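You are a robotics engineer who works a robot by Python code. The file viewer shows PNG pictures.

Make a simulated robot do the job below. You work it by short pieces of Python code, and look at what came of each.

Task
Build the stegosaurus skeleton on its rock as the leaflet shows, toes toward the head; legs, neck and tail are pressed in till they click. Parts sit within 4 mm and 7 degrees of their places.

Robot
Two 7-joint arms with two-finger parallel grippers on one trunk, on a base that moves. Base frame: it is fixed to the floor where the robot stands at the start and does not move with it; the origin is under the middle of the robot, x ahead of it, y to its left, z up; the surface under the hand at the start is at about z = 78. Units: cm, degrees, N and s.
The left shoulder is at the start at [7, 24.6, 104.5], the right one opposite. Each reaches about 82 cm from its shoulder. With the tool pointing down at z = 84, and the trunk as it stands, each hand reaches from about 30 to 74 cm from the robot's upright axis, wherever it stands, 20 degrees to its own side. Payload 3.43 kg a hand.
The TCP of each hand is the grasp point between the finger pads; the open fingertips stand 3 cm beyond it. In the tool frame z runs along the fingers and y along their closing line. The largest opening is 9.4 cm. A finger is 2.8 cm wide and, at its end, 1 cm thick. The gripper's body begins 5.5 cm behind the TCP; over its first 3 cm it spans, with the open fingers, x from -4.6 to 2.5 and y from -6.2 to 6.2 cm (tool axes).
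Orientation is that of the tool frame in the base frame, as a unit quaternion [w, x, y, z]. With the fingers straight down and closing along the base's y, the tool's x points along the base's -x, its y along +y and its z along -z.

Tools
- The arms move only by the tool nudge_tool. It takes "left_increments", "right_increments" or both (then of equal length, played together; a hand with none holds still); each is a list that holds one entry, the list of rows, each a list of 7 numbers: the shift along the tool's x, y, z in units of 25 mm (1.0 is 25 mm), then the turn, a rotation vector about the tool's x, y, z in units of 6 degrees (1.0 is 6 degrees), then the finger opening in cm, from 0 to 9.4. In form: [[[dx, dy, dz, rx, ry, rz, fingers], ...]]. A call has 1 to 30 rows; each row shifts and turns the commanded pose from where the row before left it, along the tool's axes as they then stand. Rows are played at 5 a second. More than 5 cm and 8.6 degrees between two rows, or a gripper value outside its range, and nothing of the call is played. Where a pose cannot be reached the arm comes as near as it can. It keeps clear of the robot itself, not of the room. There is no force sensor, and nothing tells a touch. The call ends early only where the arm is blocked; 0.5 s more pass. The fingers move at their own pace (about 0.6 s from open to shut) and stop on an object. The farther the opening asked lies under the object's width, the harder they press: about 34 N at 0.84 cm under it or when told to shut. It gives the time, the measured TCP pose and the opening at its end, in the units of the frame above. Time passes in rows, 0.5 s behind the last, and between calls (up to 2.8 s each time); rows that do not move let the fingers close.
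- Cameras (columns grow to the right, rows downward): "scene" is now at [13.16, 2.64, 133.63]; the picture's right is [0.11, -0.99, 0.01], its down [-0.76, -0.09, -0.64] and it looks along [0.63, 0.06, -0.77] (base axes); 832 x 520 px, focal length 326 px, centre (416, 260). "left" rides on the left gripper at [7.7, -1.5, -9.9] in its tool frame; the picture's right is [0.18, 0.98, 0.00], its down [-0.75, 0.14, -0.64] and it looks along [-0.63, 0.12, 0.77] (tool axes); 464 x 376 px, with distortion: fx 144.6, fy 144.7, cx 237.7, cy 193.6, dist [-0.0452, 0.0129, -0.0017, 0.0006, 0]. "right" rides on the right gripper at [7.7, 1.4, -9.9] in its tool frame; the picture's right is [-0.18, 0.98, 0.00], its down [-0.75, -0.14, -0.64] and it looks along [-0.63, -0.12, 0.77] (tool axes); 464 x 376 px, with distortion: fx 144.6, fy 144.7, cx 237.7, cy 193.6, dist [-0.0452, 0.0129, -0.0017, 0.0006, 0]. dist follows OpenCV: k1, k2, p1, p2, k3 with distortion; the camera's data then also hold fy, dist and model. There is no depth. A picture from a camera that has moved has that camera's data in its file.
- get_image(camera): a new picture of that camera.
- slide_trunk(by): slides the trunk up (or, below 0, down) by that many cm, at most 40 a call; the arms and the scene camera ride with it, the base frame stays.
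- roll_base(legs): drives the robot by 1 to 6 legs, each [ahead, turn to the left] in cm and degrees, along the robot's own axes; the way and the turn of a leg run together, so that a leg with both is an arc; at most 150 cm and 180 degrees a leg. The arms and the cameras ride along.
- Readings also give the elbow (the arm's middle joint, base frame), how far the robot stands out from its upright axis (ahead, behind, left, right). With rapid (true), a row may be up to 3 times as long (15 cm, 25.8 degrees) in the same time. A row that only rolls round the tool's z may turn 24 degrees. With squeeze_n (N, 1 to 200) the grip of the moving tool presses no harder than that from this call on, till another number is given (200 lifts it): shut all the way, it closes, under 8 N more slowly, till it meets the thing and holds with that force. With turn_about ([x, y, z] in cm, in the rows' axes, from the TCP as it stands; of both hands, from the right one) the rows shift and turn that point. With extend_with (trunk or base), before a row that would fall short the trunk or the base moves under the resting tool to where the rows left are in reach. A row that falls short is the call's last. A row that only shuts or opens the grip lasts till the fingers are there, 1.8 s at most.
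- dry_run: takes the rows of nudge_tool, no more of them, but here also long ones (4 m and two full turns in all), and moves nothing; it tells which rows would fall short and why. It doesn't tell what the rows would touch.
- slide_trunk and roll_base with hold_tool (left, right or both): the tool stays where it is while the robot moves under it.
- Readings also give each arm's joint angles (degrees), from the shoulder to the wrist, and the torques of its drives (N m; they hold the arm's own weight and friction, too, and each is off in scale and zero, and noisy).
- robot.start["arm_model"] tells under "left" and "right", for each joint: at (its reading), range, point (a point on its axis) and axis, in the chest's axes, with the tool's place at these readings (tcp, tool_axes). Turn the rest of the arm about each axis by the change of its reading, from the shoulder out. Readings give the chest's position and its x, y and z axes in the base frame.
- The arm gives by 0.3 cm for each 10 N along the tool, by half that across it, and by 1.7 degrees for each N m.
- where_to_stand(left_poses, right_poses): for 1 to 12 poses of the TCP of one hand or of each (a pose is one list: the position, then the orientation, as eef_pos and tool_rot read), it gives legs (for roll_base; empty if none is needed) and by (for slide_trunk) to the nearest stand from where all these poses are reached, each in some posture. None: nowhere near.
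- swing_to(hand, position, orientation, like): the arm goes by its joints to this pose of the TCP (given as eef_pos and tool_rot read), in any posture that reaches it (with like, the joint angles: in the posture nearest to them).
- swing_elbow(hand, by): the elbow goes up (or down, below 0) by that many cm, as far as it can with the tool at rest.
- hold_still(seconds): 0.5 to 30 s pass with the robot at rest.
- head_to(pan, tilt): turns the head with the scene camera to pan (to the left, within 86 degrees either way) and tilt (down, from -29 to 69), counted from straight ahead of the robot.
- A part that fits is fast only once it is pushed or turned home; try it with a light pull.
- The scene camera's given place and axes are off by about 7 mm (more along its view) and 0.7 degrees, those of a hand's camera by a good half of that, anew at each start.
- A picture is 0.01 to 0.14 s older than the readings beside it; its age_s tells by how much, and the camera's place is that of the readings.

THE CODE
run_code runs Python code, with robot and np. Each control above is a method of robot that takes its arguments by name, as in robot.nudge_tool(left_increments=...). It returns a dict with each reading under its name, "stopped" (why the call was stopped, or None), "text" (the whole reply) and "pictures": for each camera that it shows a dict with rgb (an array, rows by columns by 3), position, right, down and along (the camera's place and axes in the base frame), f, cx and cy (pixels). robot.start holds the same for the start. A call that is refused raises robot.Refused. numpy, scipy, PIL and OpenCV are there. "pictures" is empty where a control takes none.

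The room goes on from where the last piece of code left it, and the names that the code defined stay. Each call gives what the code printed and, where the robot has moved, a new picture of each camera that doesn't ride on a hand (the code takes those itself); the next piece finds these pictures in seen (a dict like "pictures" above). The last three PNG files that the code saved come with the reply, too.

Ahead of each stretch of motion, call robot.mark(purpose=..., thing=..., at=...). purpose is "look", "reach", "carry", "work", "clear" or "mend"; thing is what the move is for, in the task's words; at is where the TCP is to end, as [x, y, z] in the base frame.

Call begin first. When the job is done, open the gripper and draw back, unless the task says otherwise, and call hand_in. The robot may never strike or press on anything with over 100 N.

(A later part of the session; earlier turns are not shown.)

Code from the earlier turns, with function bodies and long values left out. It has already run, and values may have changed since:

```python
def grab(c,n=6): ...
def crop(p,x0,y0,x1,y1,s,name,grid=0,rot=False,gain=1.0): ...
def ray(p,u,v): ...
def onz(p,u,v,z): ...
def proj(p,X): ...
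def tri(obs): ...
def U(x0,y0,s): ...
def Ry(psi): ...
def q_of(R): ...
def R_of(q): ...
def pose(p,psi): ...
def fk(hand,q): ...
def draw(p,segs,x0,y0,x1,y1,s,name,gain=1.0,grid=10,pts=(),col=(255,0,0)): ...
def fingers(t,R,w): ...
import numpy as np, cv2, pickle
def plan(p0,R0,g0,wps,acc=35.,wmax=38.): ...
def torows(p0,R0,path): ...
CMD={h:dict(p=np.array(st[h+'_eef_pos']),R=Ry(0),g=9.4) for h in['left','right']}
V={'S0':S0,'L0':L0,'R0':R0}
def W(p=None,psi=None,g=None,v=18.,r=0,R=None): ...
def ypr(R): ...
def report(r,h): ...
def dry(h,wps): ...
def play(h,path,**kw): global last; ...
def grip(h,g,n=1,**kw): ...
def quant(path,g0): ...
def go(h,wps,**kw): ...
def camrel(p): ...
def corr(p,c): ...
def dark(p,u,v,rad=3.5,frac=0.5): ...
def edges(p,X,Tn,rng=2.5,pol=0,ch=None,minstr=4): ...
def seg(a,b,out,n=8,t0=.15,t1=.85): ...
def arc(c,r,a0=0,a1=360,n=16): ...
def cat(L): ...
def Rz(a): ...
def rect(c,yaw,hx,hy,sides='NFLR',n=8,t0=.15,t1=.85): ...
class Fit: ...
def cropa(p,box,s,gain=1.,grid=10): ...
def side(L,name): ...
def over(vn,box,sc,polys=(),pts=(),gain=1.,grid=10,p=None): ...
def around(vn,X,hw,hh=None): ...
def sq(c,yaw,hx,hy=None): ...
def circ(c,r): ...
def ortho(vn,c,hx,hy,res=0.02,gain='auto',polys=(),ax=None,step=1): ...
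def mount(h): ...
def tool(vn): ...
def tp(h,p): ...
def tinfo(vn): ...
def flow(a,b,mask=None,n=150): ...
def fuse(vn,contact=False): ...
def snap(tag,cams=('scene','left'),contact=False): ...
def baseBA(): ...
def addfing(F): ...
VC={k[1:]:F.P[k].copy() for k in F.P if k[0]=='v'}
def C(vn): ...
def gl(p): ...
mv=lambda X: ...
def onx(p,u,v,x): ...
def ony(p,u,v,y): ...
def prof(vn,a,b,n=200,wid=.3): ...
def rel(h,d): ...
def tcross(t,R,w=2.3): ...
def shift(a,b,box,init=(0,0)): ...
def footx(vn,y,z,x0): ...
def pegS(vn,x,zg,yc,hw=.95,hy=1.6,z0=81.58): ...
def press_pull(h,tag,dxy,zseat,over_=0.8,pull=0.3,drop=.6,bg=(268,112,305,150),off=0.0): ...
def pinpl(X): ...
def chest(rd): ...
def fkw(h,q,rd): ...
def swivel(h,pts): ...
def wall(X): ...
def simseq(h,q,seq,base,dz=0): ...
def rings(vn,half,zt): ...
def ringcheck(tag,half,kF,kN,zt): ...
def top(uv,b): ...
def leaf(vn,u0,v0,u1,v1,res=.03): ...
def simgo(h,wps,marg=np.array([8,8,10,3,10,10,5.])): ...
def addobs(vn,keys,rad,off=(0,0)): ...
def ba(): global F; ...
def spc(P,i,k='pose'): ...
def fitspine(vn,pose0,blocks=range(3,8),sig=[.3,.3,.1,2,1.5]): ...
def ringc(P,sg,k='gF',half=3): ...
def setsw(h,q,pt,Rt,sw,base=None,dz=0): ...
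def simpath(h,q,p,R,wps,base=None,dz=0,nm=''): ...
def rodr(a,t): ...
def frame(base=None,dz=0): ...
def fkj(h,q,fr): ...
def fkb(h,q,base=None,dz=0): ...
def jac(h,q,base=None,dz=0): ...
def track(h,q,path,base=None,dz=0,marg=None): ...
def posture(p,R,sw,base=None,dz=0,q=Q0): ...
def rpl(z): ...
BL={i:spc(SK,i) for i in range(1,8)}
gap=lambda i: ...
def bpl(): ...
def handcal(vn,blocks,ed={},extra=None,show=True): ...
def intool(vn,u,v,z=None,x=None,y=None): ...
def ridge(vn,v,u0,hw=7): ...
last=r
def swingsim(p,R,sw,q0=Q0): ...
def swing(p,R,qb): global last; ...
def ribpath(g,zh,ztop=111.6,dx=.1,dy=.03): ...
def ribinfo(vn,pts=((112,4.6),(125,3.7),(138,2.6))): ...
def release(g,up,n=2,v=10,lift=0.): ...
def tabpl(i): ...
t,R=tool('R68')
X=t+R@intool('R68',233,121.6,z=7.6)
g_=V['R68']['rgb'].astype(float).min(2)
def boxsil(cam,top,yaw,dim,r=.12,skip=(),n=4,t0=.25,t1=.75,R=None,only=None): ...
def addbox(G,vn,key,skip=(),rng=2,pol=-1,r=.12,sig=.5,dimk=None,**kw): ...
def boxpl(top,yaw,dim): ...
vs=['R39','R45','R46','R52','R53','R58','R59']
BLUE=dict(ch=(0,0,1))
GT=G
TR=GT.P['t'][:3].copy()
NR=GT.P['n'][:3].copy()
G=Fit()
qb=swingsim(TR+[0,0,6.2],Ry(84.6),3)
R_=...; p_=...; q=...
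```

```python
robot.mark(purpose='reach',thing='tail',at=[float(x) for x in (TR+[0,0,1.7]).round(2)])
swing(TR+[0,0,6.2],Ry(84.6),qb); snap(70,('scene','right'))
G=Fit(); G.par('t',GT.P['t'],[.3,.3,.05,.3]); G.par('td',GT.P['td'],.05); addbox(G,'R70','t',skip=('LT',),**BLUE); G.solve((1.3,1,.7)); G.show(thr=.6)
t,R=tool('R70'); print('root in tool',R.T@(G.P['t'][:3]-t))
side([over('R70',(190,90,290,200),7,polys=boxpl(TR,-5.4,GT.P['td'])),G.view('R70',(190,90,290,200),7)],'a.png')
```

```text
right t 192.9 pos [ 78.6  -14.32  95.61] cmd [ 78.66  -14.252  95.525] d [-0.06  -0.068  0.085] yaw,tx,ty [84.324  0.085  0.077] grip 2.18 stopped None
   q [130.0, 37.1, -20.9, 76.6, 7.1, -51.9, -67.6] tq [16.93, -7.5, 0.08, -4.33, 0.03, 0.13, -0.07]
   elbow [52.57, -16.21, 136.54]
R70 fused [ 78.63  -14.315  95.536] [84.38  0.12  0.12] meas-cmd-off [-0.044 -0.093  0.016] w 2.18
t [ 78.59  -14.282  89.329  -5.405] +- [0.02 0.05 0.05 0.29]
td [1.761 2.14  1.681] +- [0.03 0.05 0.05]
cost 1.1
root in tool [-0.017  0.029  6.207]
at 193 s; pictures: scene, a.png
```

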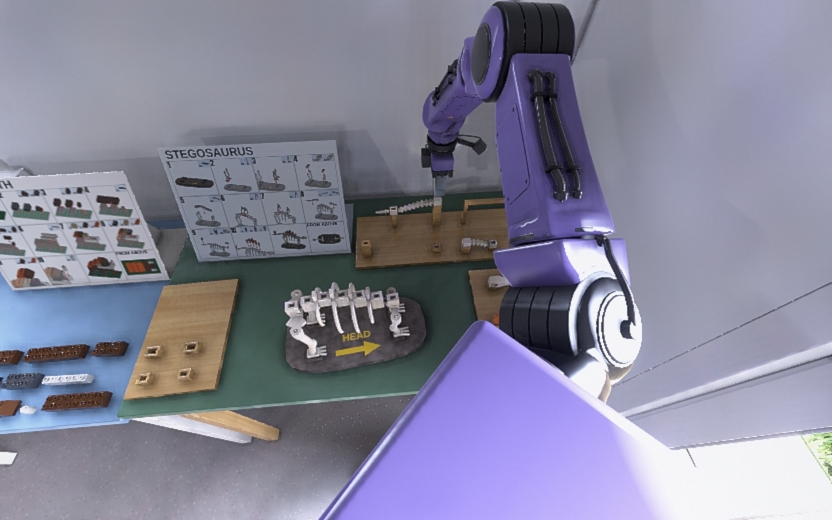

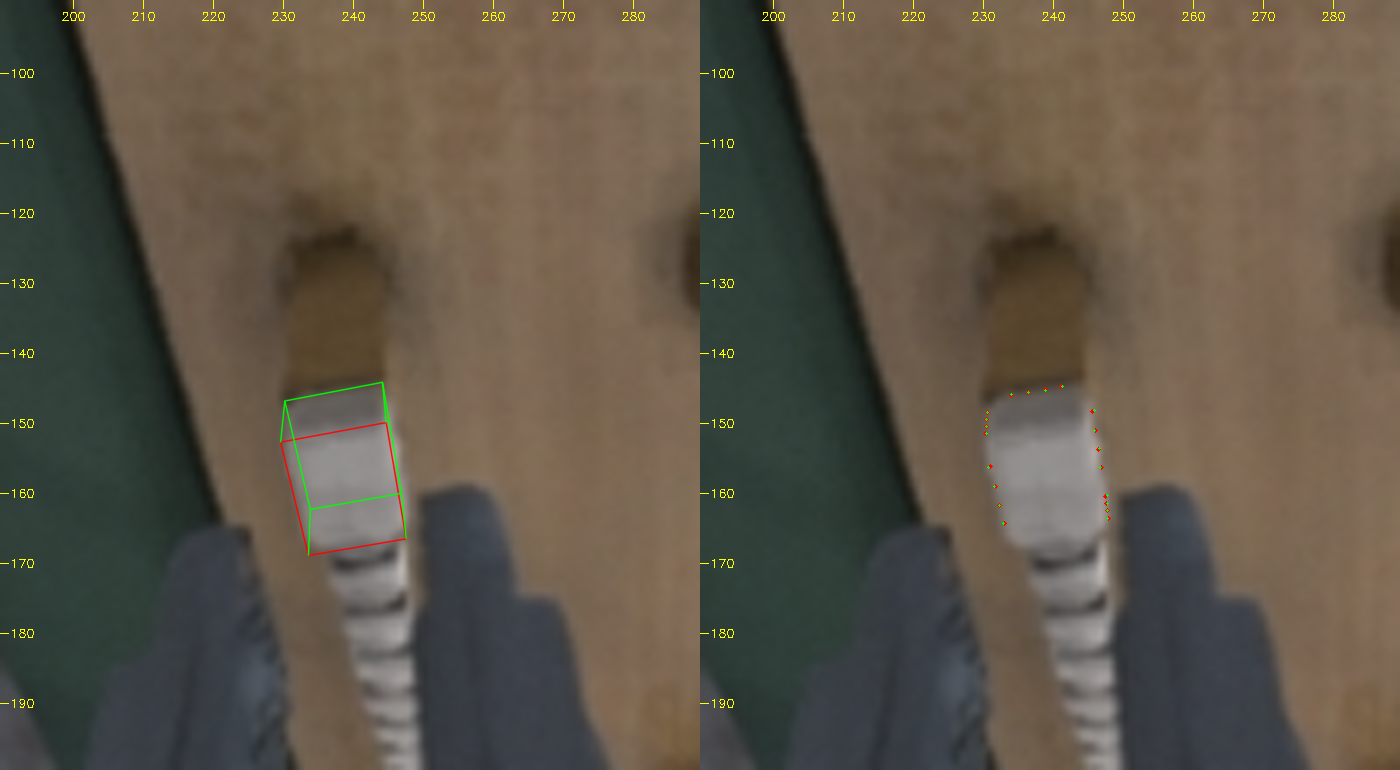

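```python
go('right',[W(rel('right',(-.02,0,-2.2)),g=3.4,v=6,r=.5),W(rel('right',(-.02,0,-4.52)),v=6)]); snap(71,('right',))
grip('right',0.0); snap(72,('scene','right'))
for vn in ('R71','R72'):
    G=Fit(); G.par('t',GT.P['t'],[.3,.3,.05,.3]); G.par('td',[1.74,2.14,1.68],.02); addbox(G,vn,'t',skip=('LT',) if vn=='R71' else ('L','N','F'),**BLUE); G.solve((1.3,1,.7)); G.show(['t'],thr=.6)
    t,R=tool(vn); print('root in tool',R.T@(G.P['t'][:3]-t))
side([over(vn,(190,110,290,240),7,polys=boxpl(TR+[-.06,-.03,0],-5.4,GT.P['td'])[:2],gain=1.5) for vn in ('R71','R72')],'a.png')
```

```text
right t 194.4 pos [ 78.67 -14.36  91.  ] cmd [ 78.64  -14.252  91.005] d [ 0.03  -0.108 -0.005] yaw,tx,ty [84.409  0.     0.   ] grip 3.4 stopped None
   q [122.1, 38.8, -16.9, 73.5, 6.5, -47.4, -69.2] tq [17.25, -5.32, -0.3, -3.97, -0.01, 0.17, -0.12]
R71 fused [ 78.612 -14.267  90.953] [84.41 -0.06 -0.  ] meas-cmd-off [-0.042 -0.022 -0.078] w 3.4
right t 194.9 pos [ 78.68 -14.33  91.02] cmd [ 78.64  -14.252  91.005] d [ 0.04  -0.078  0.015] yaw,tx,ty [84.409 -0.085 -0.077] grip 1.67 stopped None
   q [122.1, 38.8, -16.9, 73.5, 6.5, -47.6, -69.1] tq [16.57, -5.76, -0.14, -4.37, 0.04, 0.09, -0.08]
R72 fused [ 78.619 -14.249  90.968] [84.41 -0.12 -0.02] meas-cmd-off [-0.031  0.005 -0.056] w 1.67
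t [ 78.487 -14.248  89.31   -5.386] +- [0.02 0.04 0.05 0.29]
cost 4.6
  ed R71 tNB 1 / 4 mean 1.38 rms 1.38
  ed R71 tFT 4 / 4 mean 0.36 rms 0.37
root in tool [-0.008  0.126  1.643]
t [ 78.658 -14.27   89.325  -5.389] +- [0.3  0.05 0.05 0.3 ]
cost 0.2
root in tool [ 0.014 -0.04   1.643]
at 195 s; pictures: scene, a.png
```

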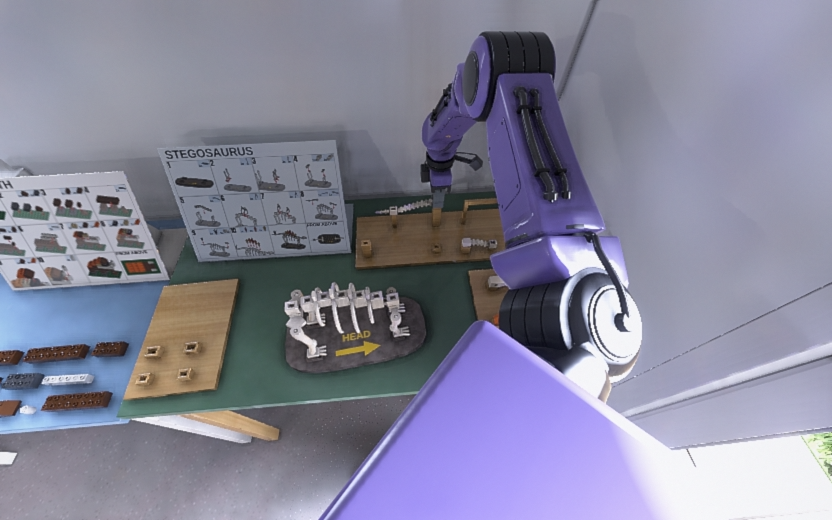

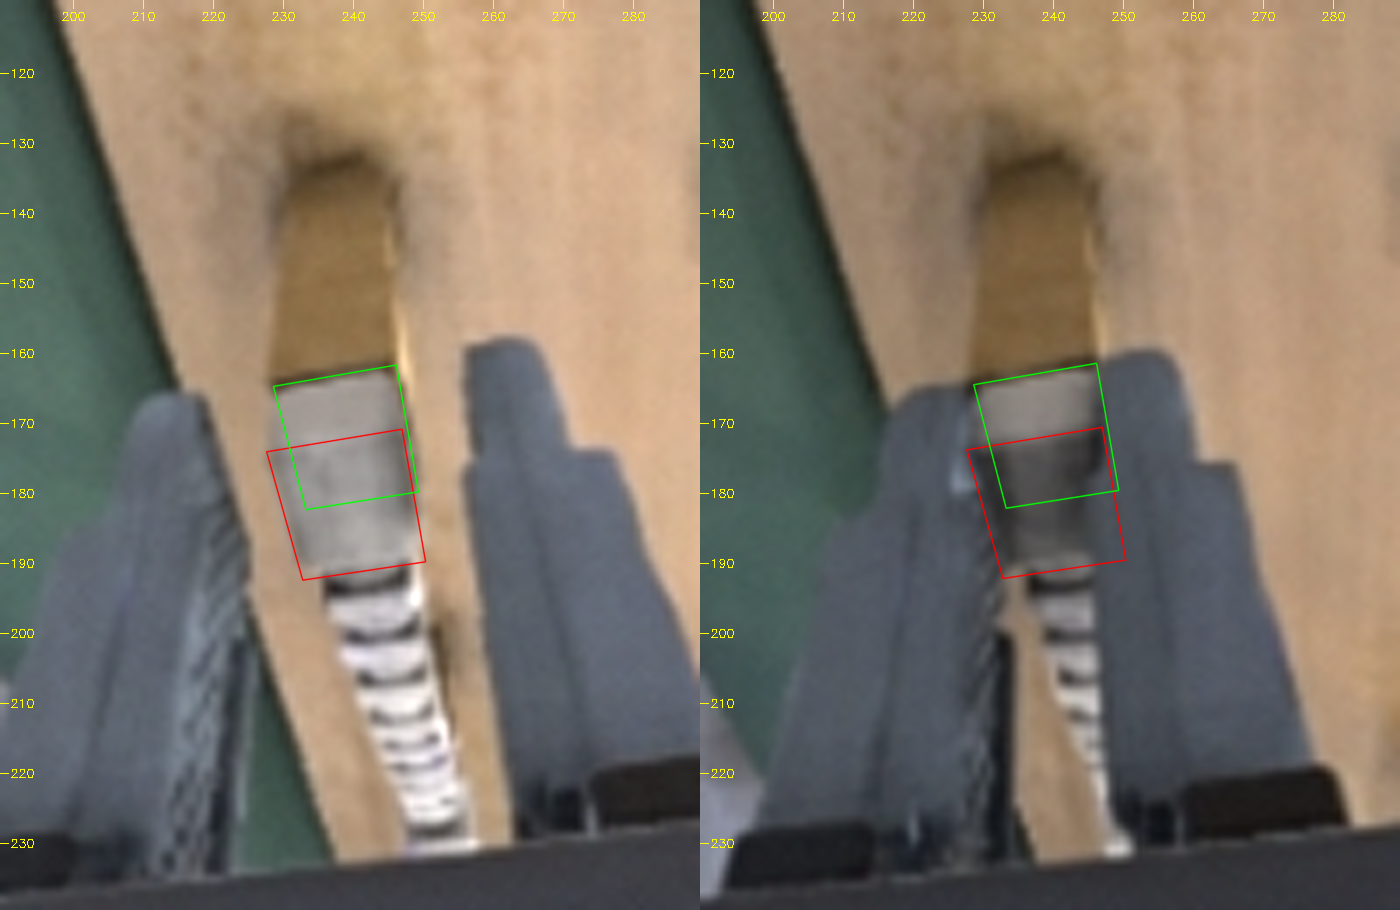

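```python
ZT=BL[1][2]+3.32
wps=[W(rel('right',(0,0,2.2)),v=4),W(rel('right',(0,0,10)),v=12,r=5),W((62,12,105.6),v=20,r=10),W((BL[1][0]+.08,BL[1][1],105.6),90.9,v=16,r=1.6),W((BL[1][0]+.08,BL[1][1],103.1),v=6)]
simpath('right',np.array(last['right_joint angles']),CMD['right']['p'],CMD['right']['R'],wps); dry('right',wps)
robot.mark(purpose='carry',thing='tail',at=[48.55,20.99,round(float(ZT),2)])
go('right',wps); snap(73,('scene','right')); print(last['right_elbow'])
side([over('R73',(180,60,300,240),5,polys=[sq(BL[i],.9,.914,1.167) for i in (1,2,3,4)]),over('S73',(200,230,340,350),7)],'a.png')
```

```text
n23 q [150. -15.  13. 110.  22. -44. -29.] j1max 153 j2min -15 |j6|min 44 j7max 69 j4max 110 elb [ 34.   3. 147.] sw -7 d 53.3 wall 28.8
23 rows: every row is in reach
right t 200.7 pos [ 48.66  20.99 103.04] cmd [ 48.593  20.985 103.1  ] d [ 0.067  0.005 -0.06 ] yaw,tx,ty [90.729 -0.242 -0.083] grip 1.67 stopped None
   q [148.9, -11.2, 14.5, 109.5, 13.7, -43.4, -23.2] tq [16.64, 5.48, -0.78, -3.76, 0.07, 0.02, -0.11]
R73 fused [ 48.609  21.009 103.096] [90.71 -0.25 -0.09] meas-cmd-off [ 0.024  0.037 -0.006] w 1.67
[34.98, 1.37, 146.76]
at 201 s; pictures: scene, a.png
```

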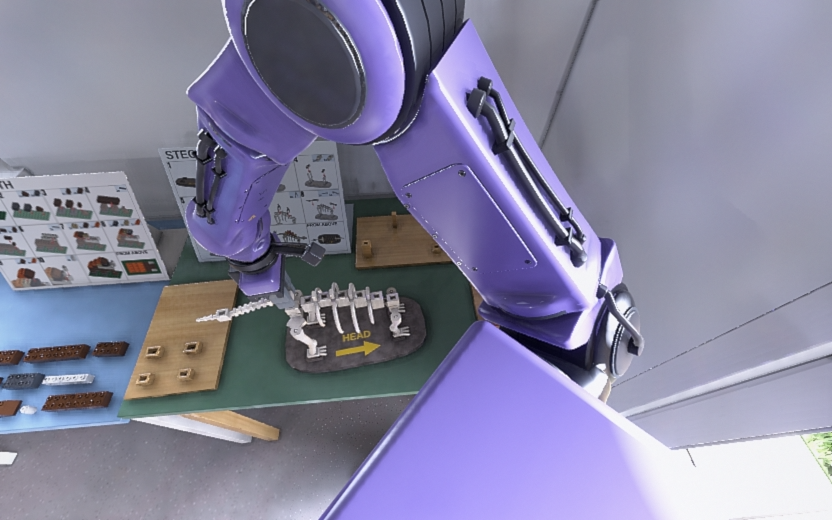

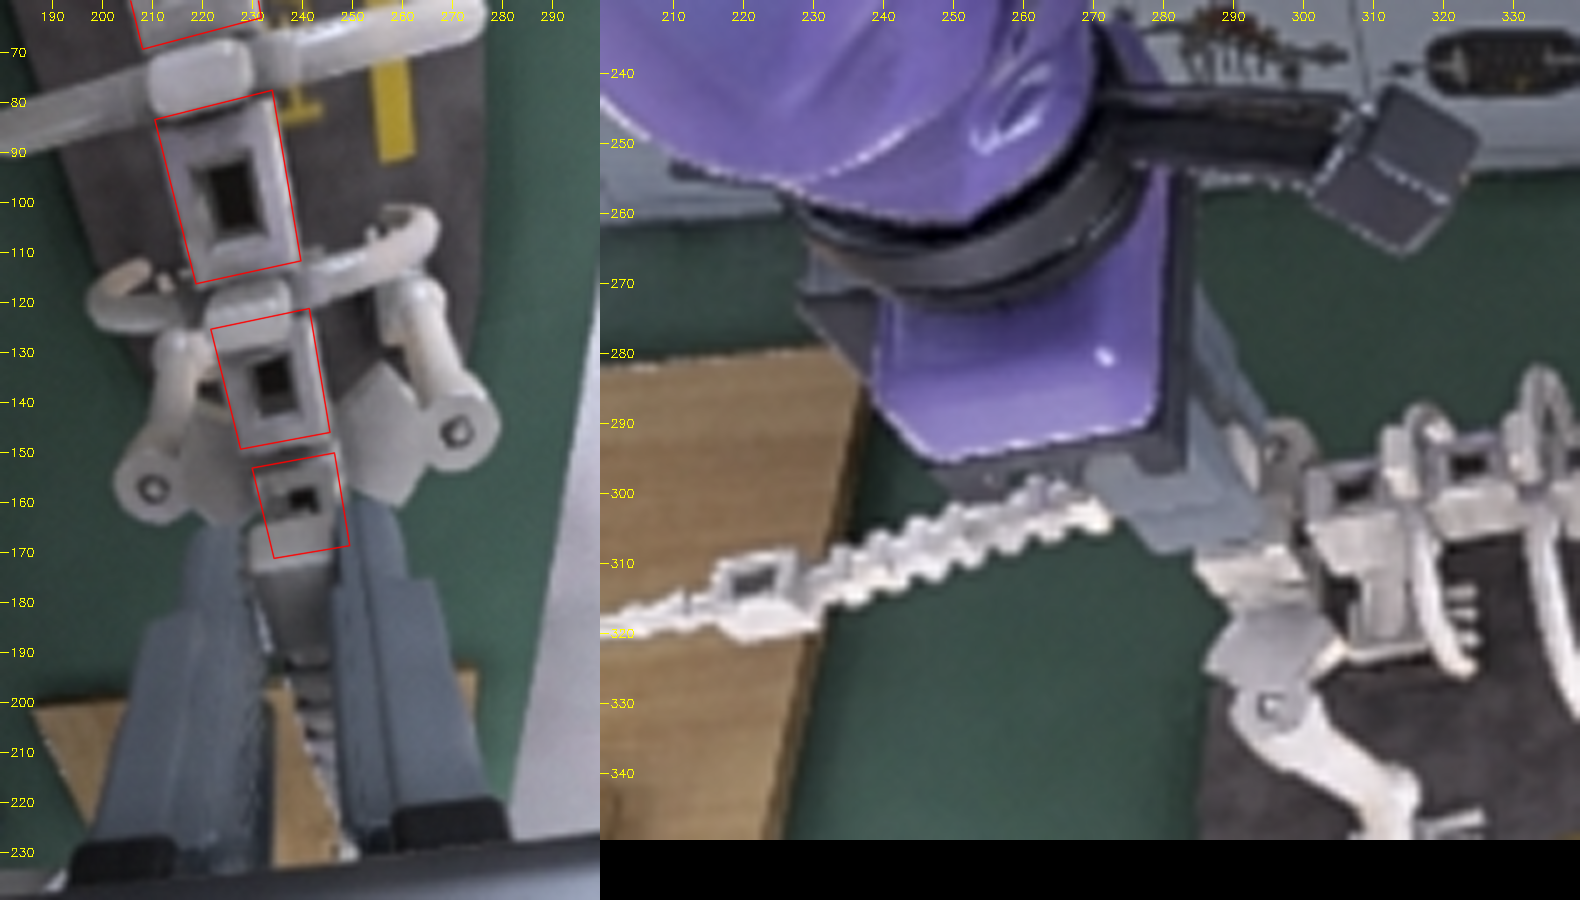

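```python
t,R,G=handcal('R73',[2,3,4],{2:'NF',3:'NF',4:'NF'})
print(t-BL[1])
print(shift('R72','R73',(232,163,246,190)))
def inhand(vn,top,dim,yaw=0,peg=None):
    t,R=tool(C(vn)) if False else tool(corr(V[vn],VC.get(vn,np.zeros(6))))
    f=lambda X:[t+R@np.array(x) for x in X]
    def rc(z,hx,hy): return f([np.array([top[0],top[1],z])+Rz(yaw)@np.array([a*hx,b*hy,0]) for a,b in[(1,1),(1,-1),(-1,-1),(-1,1),(1,1)]])
    L=[gl(rc(top[2]+dim[2],dim[0]/2,dim[1]/2))]
    if peg: L.append(dict(p=rc(top[2]+dim[2]+peg[2],peg[0]/2,peg[1]/2),c=(0,255,255)))
    return L
side([over('R73',(222,140,258,180),20,gain=1.3),over('R73',(222,140,258,180),20,gain=1.3,polys=[sq(BL[1],.9,.914,1.167),sq(BL[1]-[0,0,.2],.9,.33,.53)]+inhand('R73',(0,0,1.643),(2.14,1.7,1.68),peg=(1.0,.6,1.2)))],'a.png')
```

```text
vR73 [-0.016 -0.09   0.002  0.021 -0.069  0.088] +- [0.03 0.05 0.06 0.11 0.11 0.11]
cost 9.8
  pt R73  [ 0.83 -0.86]
  ed R73 b2 7 / 8 mean -0.22 rms 0.45
hand in skeleton frame [ 48.628  20.933 103.034] [90.6  -0.27 -0.08] shift [ 0.018 -0.076 -0.062]
[ 0.115 -0.051  5.67 ]
(array([1.27, 1.38], dtype=float32), 0.902)
at 201 s; pictures: a.png
```

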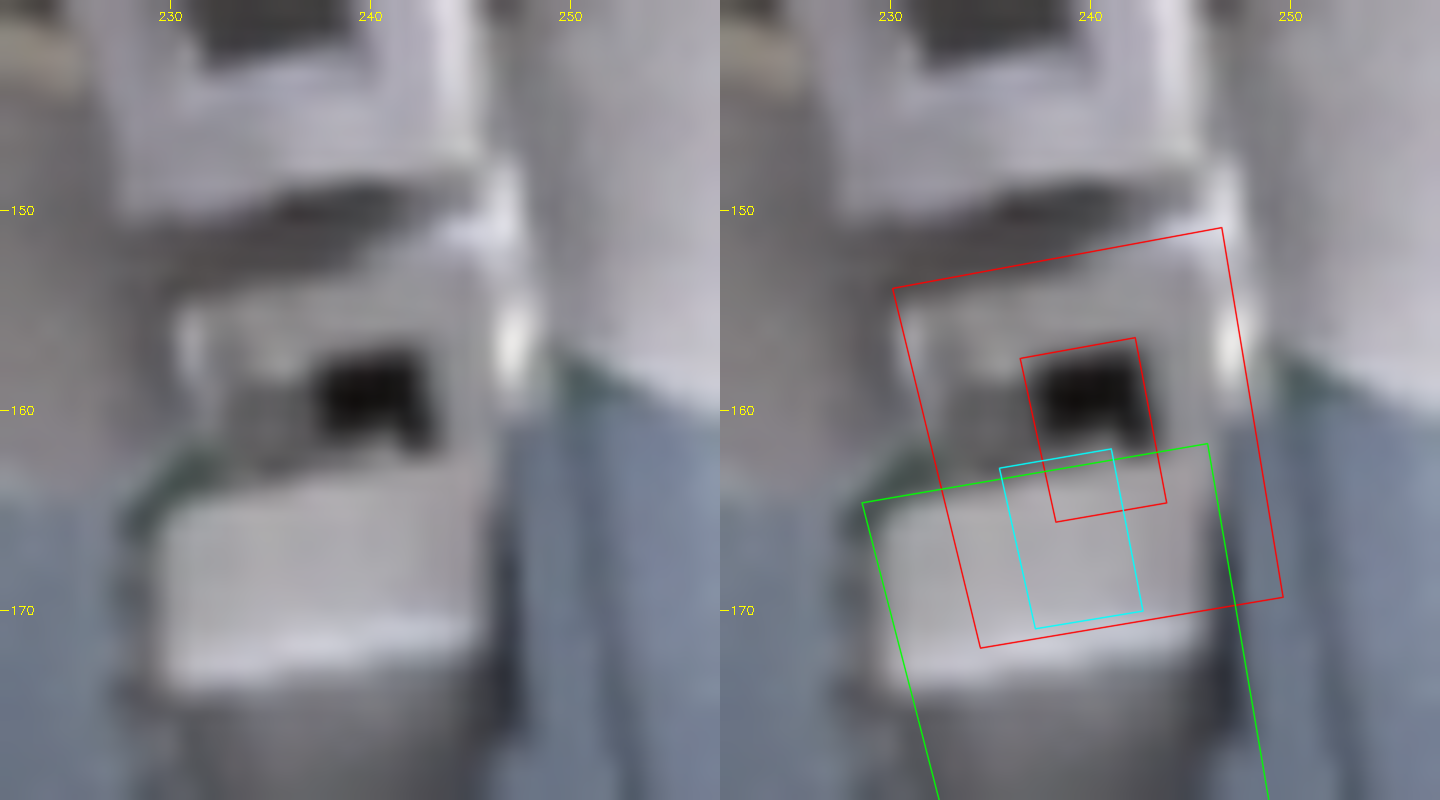

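```python
robot.mark(purpose='work',thing='tail',at=[48.5,21.03,round(float(ZT),2)])
p0=rel('right',(-.11,.04,0))
go('right',[W(p0+[0,0,-.5],v=3,r=.3),W((p0[0],p0[1],ZT+.05-.8),v=1.7)]); snap(74,('scene','right'),contact=True)
t,R,G=handcal('R74',[2,3,4],{2:'NF',3:'NF',4:'NF'}); print(t-BL[1],ZT)
side([over('R74',(195,90,295,200),8,polys=[sq(BL[i],.9,.914,1.167) for i in (1,2,3,4)],gain=1.2),over('S74',(200,260,340,350),6)],'a.png')
```

```text
right t 203.0 pos [ 48.39  21.13 100.78] cmd [48.483 21.025 99.934] d [-0.093  0.105  0.846] yaw,tx,ty [90.648  0.005 -0.81 ] grip 1.67 stopped None
   q [144.9, -11.9, 13.5, 108.8, 12.3, -39.2, -24.5] tq [7.85, 2.84, 1.71, 0.28, 0.62, 0.22, -0.09]
R74 fused [ 48.378  21.106 100.785] [90.64 -0.03 -0.81] meas-cmd-off [-0.105  0.082  0.851] w 1.67
vR74 [-0.091  0.065 -0.157  0.009 -0.04   0.   ] +- [0.03 0.04 0.05 0.12 0.11 0.11]
cost 8.7
  pt R74  [ 3.14 -0.35]
hand in skeleton frame [ 48.464  21.037 100.947] [90.61 -0.05 -0.84] shift [ 0.087 -0.069  0.161]
[-0.049  0.053  3.583] 100.68399973206223
at 203 s; pictures: scene, a.png
```

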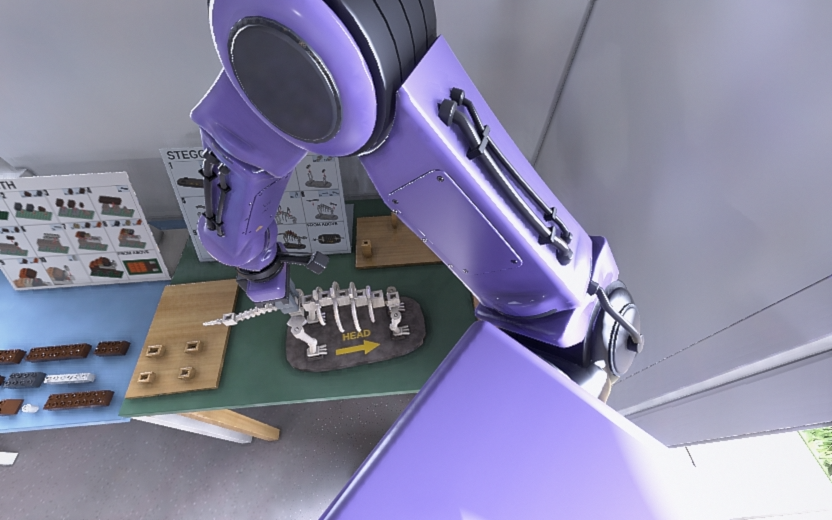

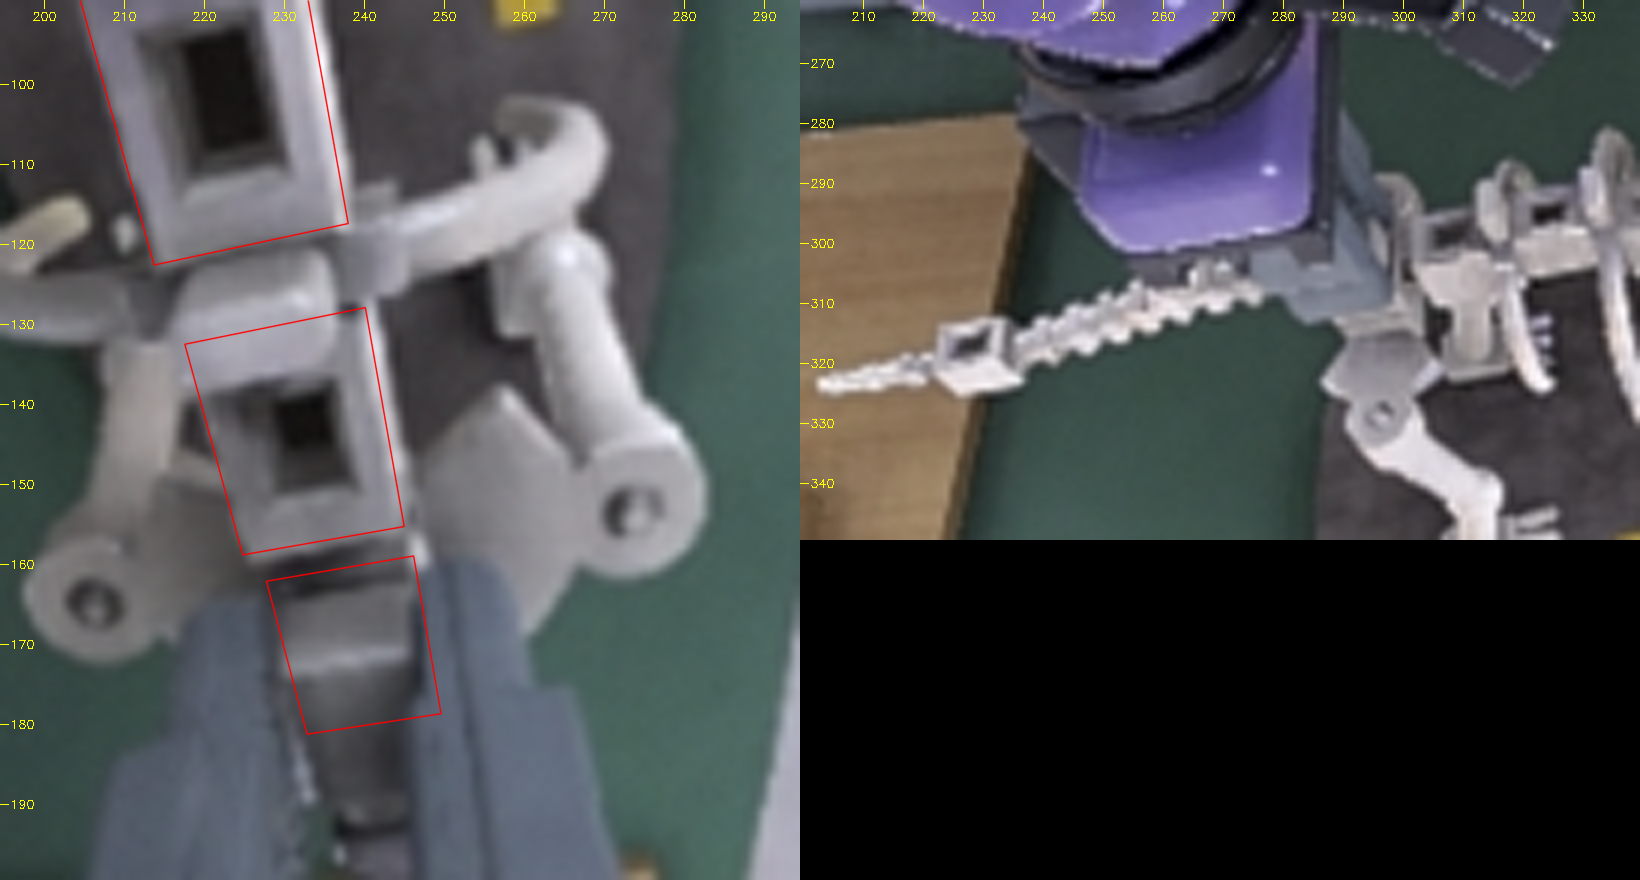

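```python
for i in range(3,26):
    vn='L%d'%i
    if vn in V and 'tm' in V[vn]:
        print(vn,V[vn]['tm'].round(2),V[vn]['cmd']['left']['p'].round(2),ypr(tool(vn)[1]).round(2),V[vn]['rd']['left_grip_width'])
side([over(vn,(218,145,258,200),14,gain=1.5) for vn in ('R72','R73','R74')],'a.png')
side([over(vn,(265,280,325,335),14,gain=1.0) for vn in ('S73','S74')],'b.png')
```

```text
L3 [51.4  48.82 91.89] [51.13 48.88 91.94] [-93.26  -0.14  -0.14] 1.71
L4 [52.4  21.1  95.43] [52.35 21.24 95.59] [-89.08  -0.18   0.23] 1.71
L5 [52.51 21.01 93.4 ] [52.44 21.12 93.59] [-88.97  -0.31   0.16] 1.71
L6 [52.53 20.98 92.79] [52.44 21.12 92.29] [-88.91  -0.08   0.03] 1.71
L7 [52.54 20.99 92.81] [52.44 21.12 93.29] [-88.92  -0.19   0.1 ] 1.71
L8 [51.87 57.46 91.85] [51.71 57.53 91.94] [-93.58   0.08   0.22] 4.62
L9 [51.84 57.48 91.91] [51.71 57.53 91.94] [-93.59   0.07   0.09] 1.71
L10 [44.48 21.22 95.03] [44.49 21.35 95.1 ] [-89.14   0.13  -0.03] 1.71
L11 [44.54 21.08 92.58] [44.5  21.23 92.25] [-89.19   0.16  -0.16] 1.71
L12 [44.59 21.11 93.18] [44.5  21.23 93.2 ] [-89.21   0.14  -0.06] 1.71
L13 [44.58 21.09 92.6 ] [44.5  21.23 91.8 ] [-89.21   0.16  -0.19] 1.71
L14 [44.57 21.09 92.58] [44.5  21.23 92.9 ] [-89.19   0.13  -0.1 ] 1.71
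L15 [45.34 49.16 88.3 ] [45.16 49.34 88.25] [-93.33  -0.11  -0.1 ] 4.6
L16 [45.38 49.19 88.36] [45.16 49.34 88.25] [-93.39  -0.13   0.02] 1.68
L17 [51.71  2.07 91.68] [51.72  2.14 91.55] [-89.24   0.05  -0.05] 1.68
L18 [51.78  1.89 89.1 ] [51.8   2.12 88.33] [-89.25  -0.02  -0.21] 1.68
L19 [51.79  1.89 89.1 ] [51.8   2.12 89.35] [-89.24   0.02  -0.13] 1.68
L20 [45.82 57.55 88.13] [45.67 57.69 88.25] [-93.24   0.04   0.12] 4.63
L21 [45.88 57.58 88.1 ] [45.67 57.69 88.25] [-93.28  -0.     0.07] 1.74
L22 [45.98  1.86 91.39] [45.81  1.87 91.4 ] [-89.15  -0.12  -0.02] 1.74
L23 [45.87  1.65 89.03] [45.72  1.77 88.2 ] [-89.12  -0.06  -0.39] 1.74
L24 [45.86  1.65 89.07] [45.72  1.77 89.33] [-89.04  -0.08  -0.18] 1.74
L25 [62.58 48.32 82.69] [62.3  48.43 82.85] [-101.93   -0.16   -0.07] 4.43
at 203 s; pictures: a.png, b.png
```

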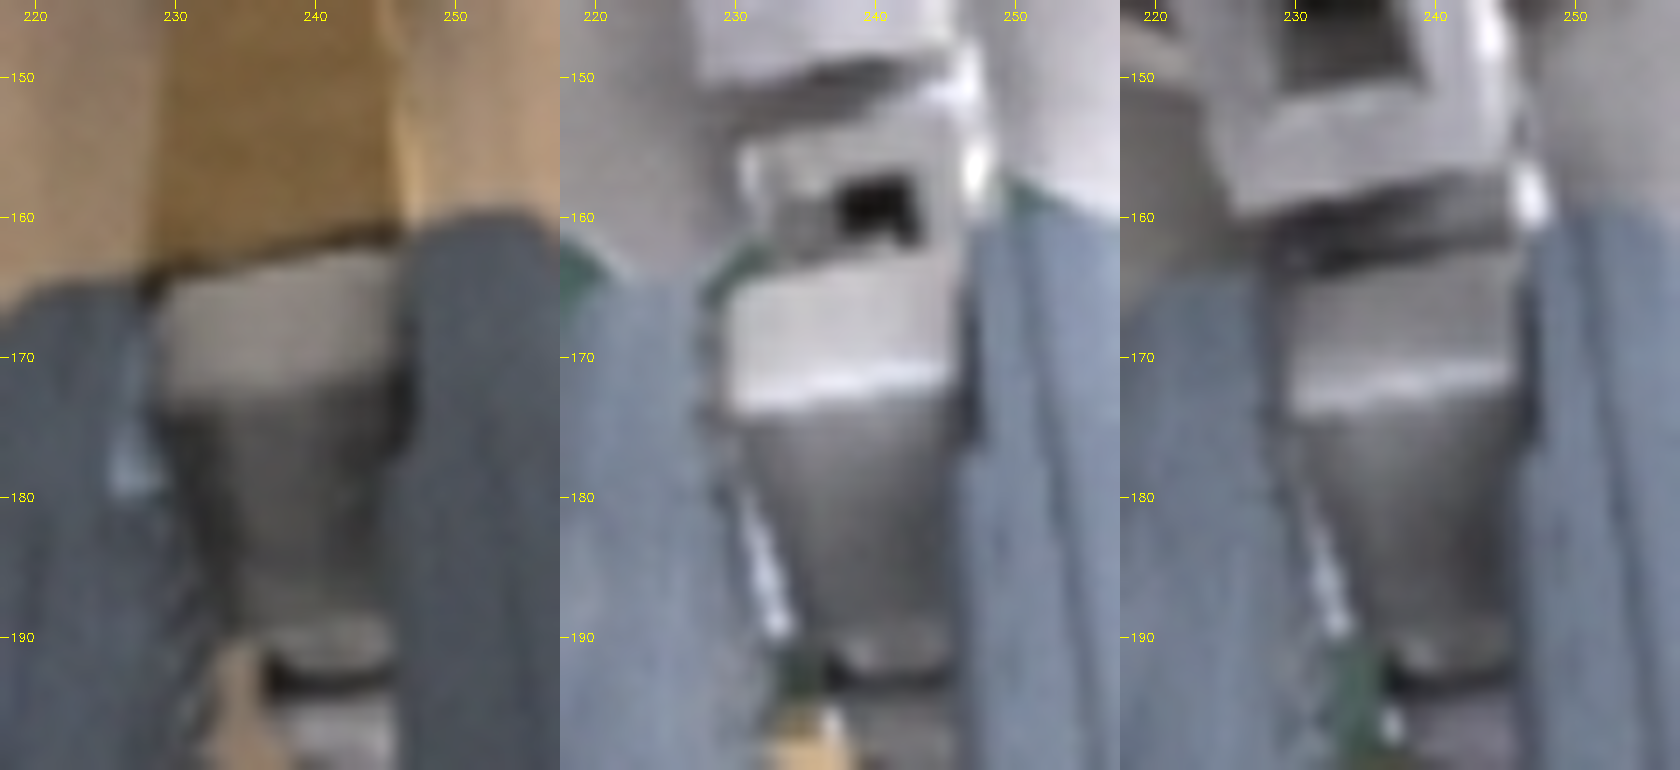

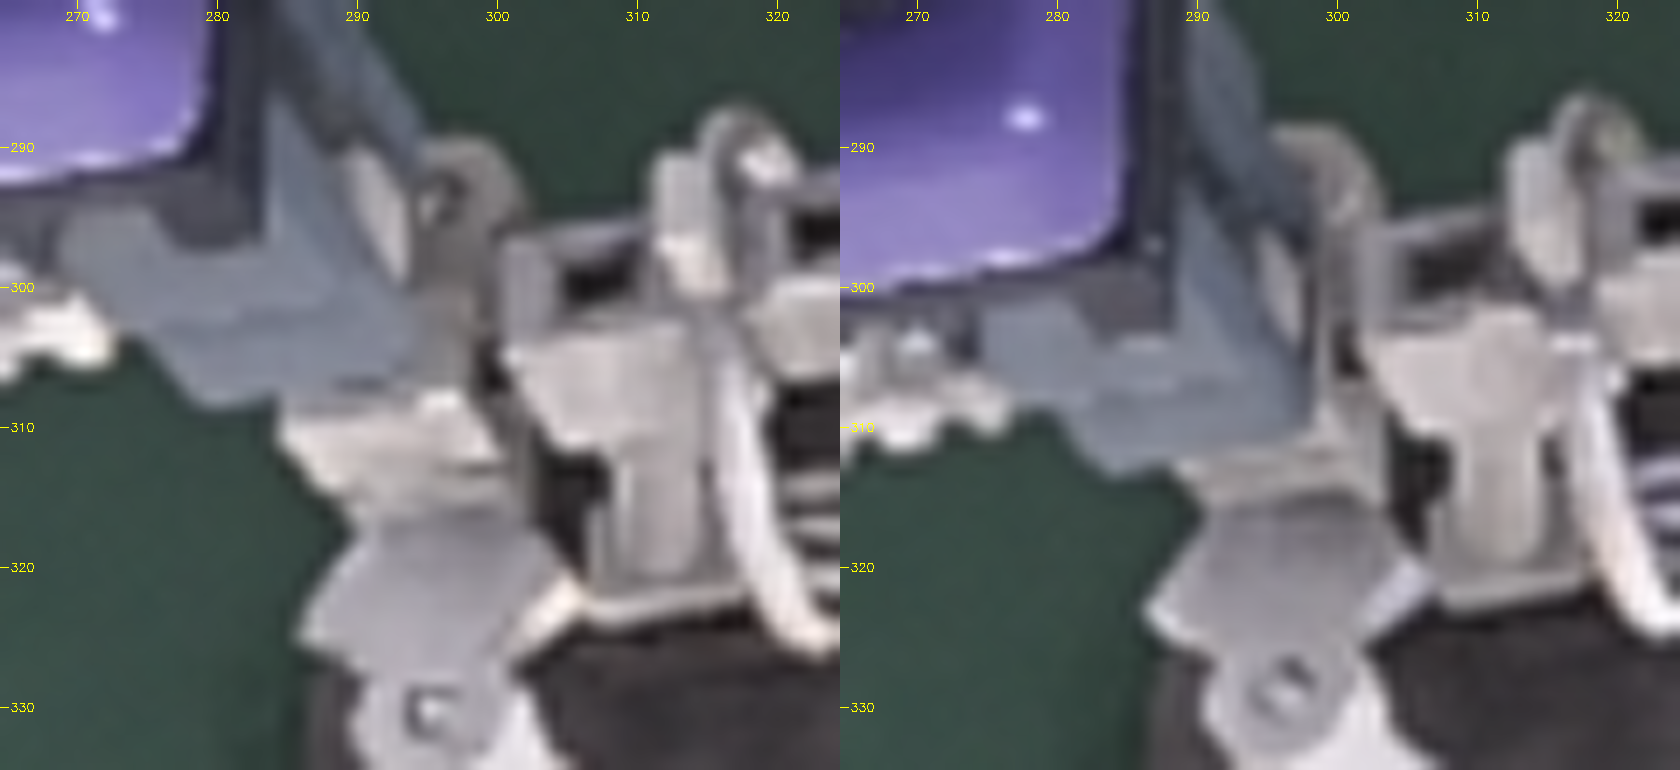

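```python
z=V['R74']['tm'][2]
go('right',[W((CMD['right']['p'][0],CMD['right']['p'][1],z+.35),v=2)]); snap(75,('scene','right'),contact=True)
print('spine in hand cam',shift('R74','R75',(222,125,246,158)),'block3',shift('R74','R75',(205,80,240,118)),'pelvis rings',shift('R74','R75',(262,140,286,164)),shift('R74','R75',(195,152,219,175)),'rock',shift('R74','R75',(250,40,290,95)))
t,R,G=handcal('R75',[3,4],{2:'NF',3:'NF',4:'NF'}); print(t-BL[1])
side([over(vn,(195,100,295,200),8,gain=1.3) for vn in ('R74','R75')],'a.png')
side([over(vn,(200,270,340,345),6) for vn in ('S74','S75')],'b.png')
```

```text
right t 204.2 pos [ 48.76  21.1  100.89] cmd [ 48.483  21.025 101.135] d [ 0.277  0.075 -0.245] yaw,tx,ty [90.566  0.16   0.487] grip 1.67 stopped None
   q [145.5, -10.8, 13.9, 109.1, 12.6, -40.0, -24.6] tq [17.81, 4.55, -2.64, -4.01, -0.55, -0.13, -0.14]
R75 fused [ 48.709  21.018 100.893] [90.54  0.18  0.48] meas-cmd-off [ 0.226 -0.007 -0.243] w 1.67
spine in hand cam (array([0.11, 0.04], dtype=float32), 0.991) block3 (array([ 0.07, -0.04], dtype=float32), 0.993) pelvis rings (array([ 0.07, -0.64], dtype=float32), 0.986) (array([ 0.66, -0.5 ], dtype=float32), 0.975) rock (array([-0.77,  0.2 ], dtype=float32), 0.992)
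vR75 [ 0.089 -0.071  0.069  0.015  0.019  0.031] +- [0.03 0.05 0.05 0.12 0.11 0.11]
cost 9.7
  pt R75  [ 0.96 -0.49]
  ed R75 b2 7 / 8 mean -0.31 rms 0.44
hand in skeleton frame [ 48.614  21.022 100.793] [90.53  0.17  0.52] shift [-0.095  0.004 -0.099]
[0.101 0.037 3.429]
at 204 s; pictures: scene, a.png, b.png
```

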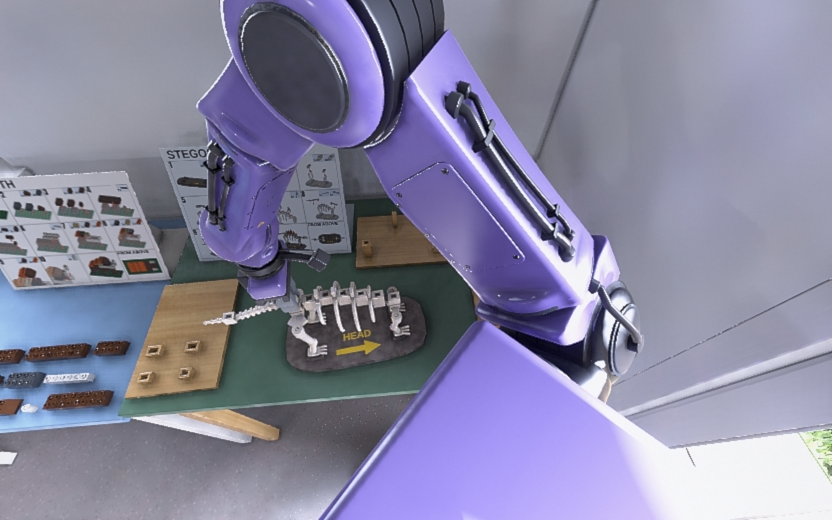

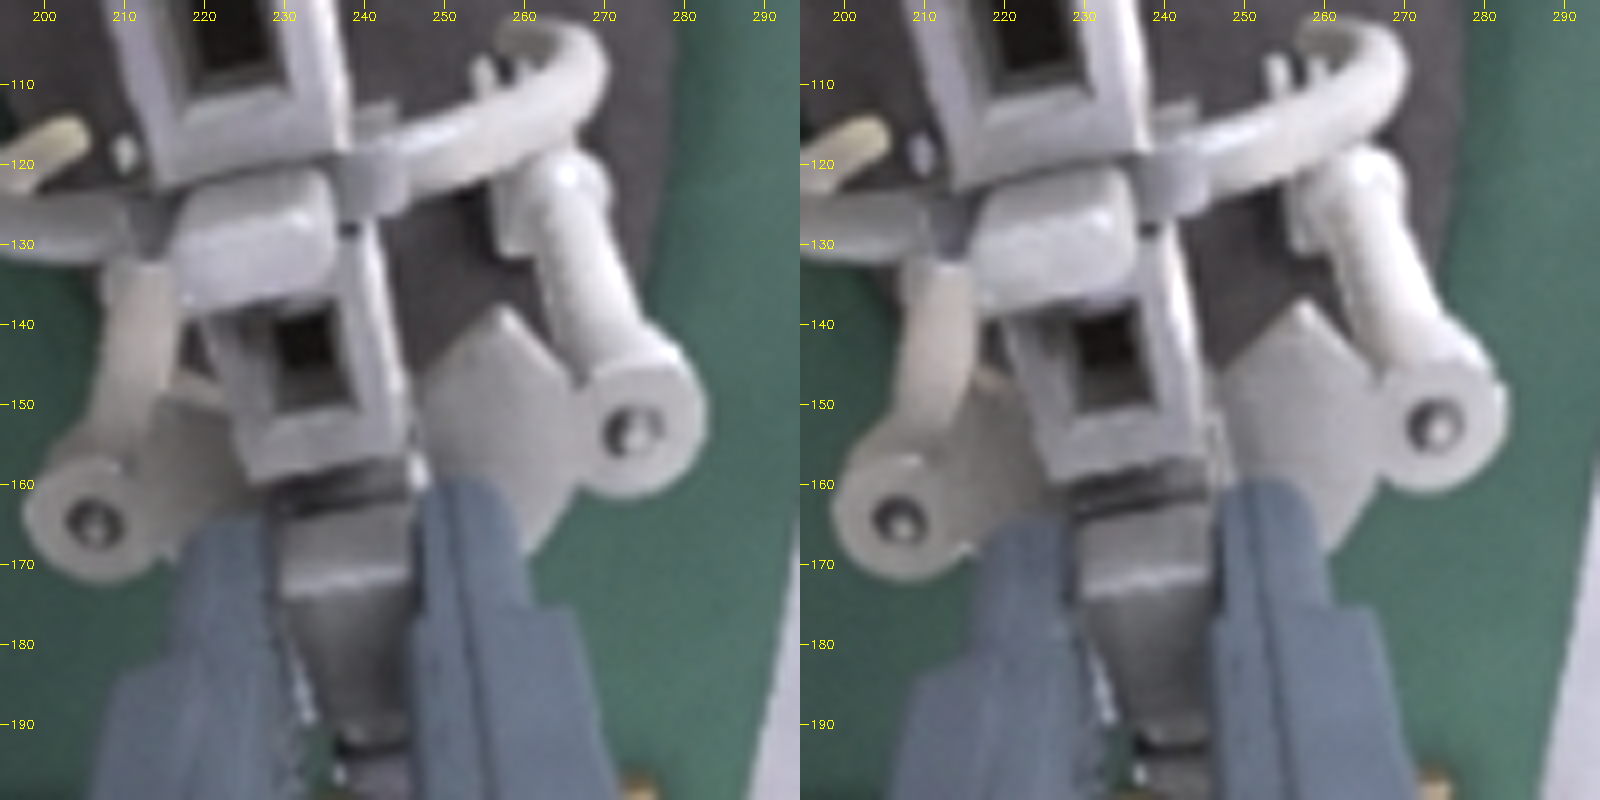

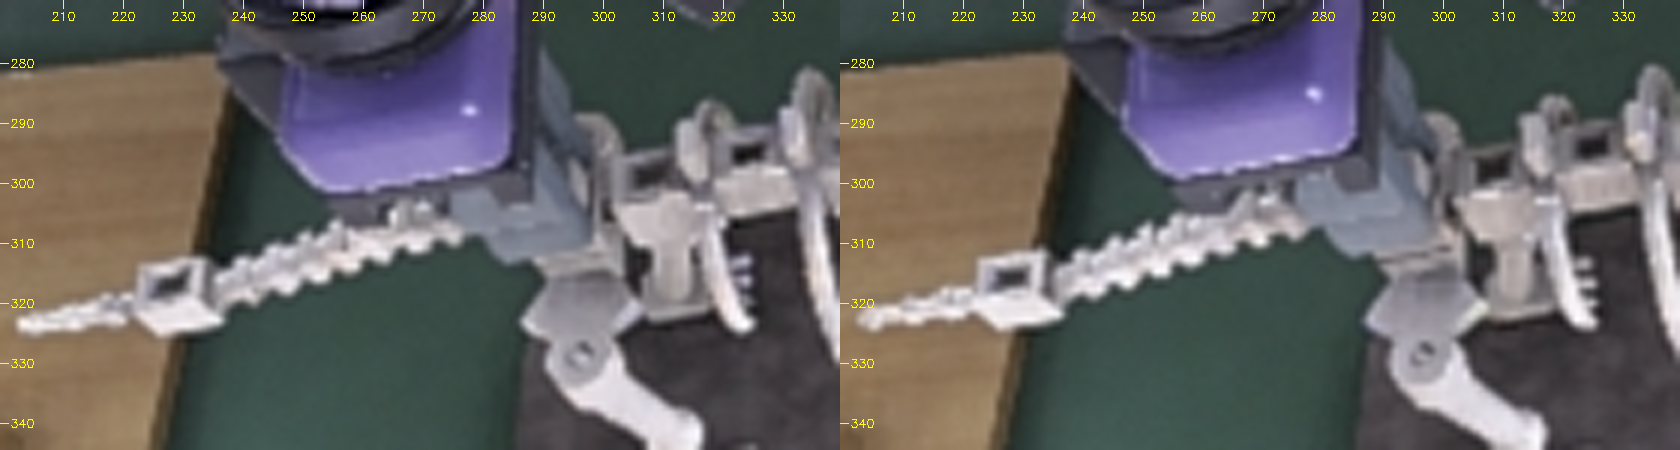

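```python
bx=dict(tray=(130,335,210,395),mam=(20,190,140,280),rockR=(405,320,432,360),arrow=(330,328,385,360),frontleg=(385,308,412,340),hindleg=(298,332,330,360),bl7=(370,288,402,312),bl3=(315,285,345,310),pelv=(284,315,308,338))
for a,b in (('S69','S73'),('S73','S74'),('S74','S75')):
    print(a,b,{k:shift(a,b,v)[0].tolist() for k,v in bx.items()})
for vn in ('S69','S73','S74','S75'):
    rd=V[vn]['rd']; print(vn,V[vn]['position'].round(2),V[vn]['along'].round(4),rd['chest position'],[ (k,rd[k]) for k in rd if 'base' in k or 'trunk' in k or 'head' in k])
```

```text
S69 S73 {'tray': [0.20000000298023224, 0.019999999552965164], 'mam': [0.20999999344348907, 0.12999999523162842], 'rockR': [0.009999999776482582, 0.05000000074505806], 'arrow': [0.03999999910593033, 0.07000000029802322], 'frontleg': [0.0, 0.10000000149011612], 'hindleg': [0.07000000029802322, 0.10999999940395355], 'bl7': [-0.029999999329447746, 0.11999999731779099], 'bl3': [0.1899999976158142, 0.23999999463558197], 'pelv': [0.1899999976158142, 0.23000000417232513]}
S73 S74 {'tray': [0.8999999761581421, -1.1200000047683716], 'mam': [1.8300000429153442, -0.05999999865889549], 'rockR': [-0.25999999046325684, -1.090000033378601], 'arrow': [0.5299999713897705, -1.2799999713897705], 'frontleg': [-0.1899999976158142, -1.159999966621399], 'hindleg': [0.20000000298023224, -1.25], 'bl7': [0.33000001311302185, -1.1399999856948853], 'bl3': [0.8500000238418579, -0.9800000190734863], 'pelv': [0.44999998807907104, -1.2200000286102295]}
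S74 S75 {'tray': [-0.14000000059604645, 0.09000000357627869], 'mam': [-0.49000000953674316, -0.5699999928474426], 'rockR': [0.7400000095367432, 0.18000000715255737], 'arrow': [0.550000011920929, 0.10999999940395355], 'frontleg': [0.550000011920929, 0.30000001192092896], 'hindleg': [0.550000011920929, 0.07000000029802322], 'bl7': [0.6499999761581421, -0.3100000023841858], 'bl3': [0.5299999713897705, -0.7900000214576721], 'pelv': [0.5099999904632568, -0.07999999821186066]}
S69 [ 17.3    2.74 152.6 ] [ 0.561 -0.104 -0.821] [5.68, 0.72, 124.38] [('trunk travel left (down, up)', [-82.2, 1.8]), ('robot x, y, heading', [4.99, 0.1, 40.0]), ('head pan, tilt', [-49.9, 55.0])]
S73 [ 17.29   2.74 152.66] [ 0.561 -0.104 -0.821] [5.7, 0.77, 124.37] [('trunk travel left (down, up)', [-82.2, 1.8]), ('robot x, y, heading', [4.99, 0.1, 40.0]), ('head pan, tilt', [-49.9, 55.0])]
S74 [ 16.33   2.82 152.75] [ 0.566 -0.104 -0.818] [4.97, 0.75, 124.39] [('trunk travel left (down, up)', [-82.2, 1.8]), ('robot x, y, heading', [4.99, 0.1, 40.0]), ('head pan, tilt', [-49.9, 55.0])]
S75 [ 17.2    2.81 152.66] [ 0.561 -0.104 -0.821] [5.76, 0.76, 124.37] [('trunk travel left (down, up)', [-82.2, 1.8]), ('robot x, y, heading', [4.99, 0.1, 40.0]), ('head pan, tilt', [-49.9, 55.0])]
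at 204 s; pictures: none, as the robot has not moved
```

```python
robot.mark(purpose='clear',thing='tail',at=[48.5,21.03,106.3])
p0=np.array([48.52,21.03,100.62]); c=CMD['right']
path=plan(c['p'],c['R'],0.0,[W(p0,v=2)])+[(p0,c['R'],0.0)]+[(p0,c['R'],3.4)]*3+plan(p0,c['R'],3.4,[W(p0+[0,0,5.7],v=10)])
play('right',path); snap(76,('scene','right'))
t,R,G=handcal('R76',[2,3,4,5],{2:'NF',3:'NF',4:'NF',5:'NF'})
print({k:shift('S73','S76',v)[0].round(2).tolist() for k,v in bx.items()})
TRf=BL[1]+[0,0,1.68+.05]; TSf=TRf+Rz(.9)@np.array([0,12.18,-2.62])
side([over('R76',(180,60,300,240),5,polys=[sq(BL[i],.9,.914,1.167) for i in (2,3,4,5)]+[sq(TRf,.9,.85,1.07),sq(TSf,.9,.8,1.05)]),over('S76',(200,270,340,345),7,polys=[sq(BL[i],.9,.914,1.167) for i in (2,3,4,5)]+[sq(TRf,.9,.85,1.07),sq(TSf,.9,.8,1.05)])],'a.png')
```

```text
right t 207.0 pos [ 48.52  20.98 106.38] cmd [ 48.52  21.03 106.32] d [ 0.   -0.05  0.06] yaw,tx,ty [90.81  -0.079 -0.244] grip 3.38 stopped None
   q [153.4, -9.7, 15.6, 109.8, 14.3, -48.4, -21.1] tq [14.98, 4.38, -0.69, -4.44, 0.11, -0.01, -0.06]
R76 fused [ 48.466  21.029 106.303] [90.79 -0.1  -0.21] meas-cmd-off [-0.081 -0.001 -0.026] w 3.38
vR76 [-0.081 -0.076  0.16  -0.051 -0.056  0.045] +- [0.04 0.05 0.05 0.11 0.11 0.1 ]
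cost 17.8
  pt R76  [ 0.59 -1.37]
  pt R76  [3.68 0.38]
  ed R76 b2 8 / 8 mean -0.33 rms 0.54
hand in skeleton frame [ 48.568  21.065 106.139] [90.72 -0.05 -0.23] shift [ 0.102  0.036 -0.164]
{'tray': [-0.009999999776482582, 0.0], 'mam': [0.03999999910593033, -0.0], 'rockR': [-0.029999999329447746, 0.009999999776482582], 'arrow': [0.3499999940395355, -0.11999999731779099], 'frontleg': [0.11999999731779099, -0.07999999821186066], 'hindleg': [-0.03999999910593033, -0.05000000074505806], 'bl7': [0.46000000834465027, 0.009999999776482582], 'bl3': [0.6000000238418579, 0.1599999964237213], 'pelv': [0.3100000023841858, 0.2800000011920929]}
at 207 s; pictures: scene, a.png
```

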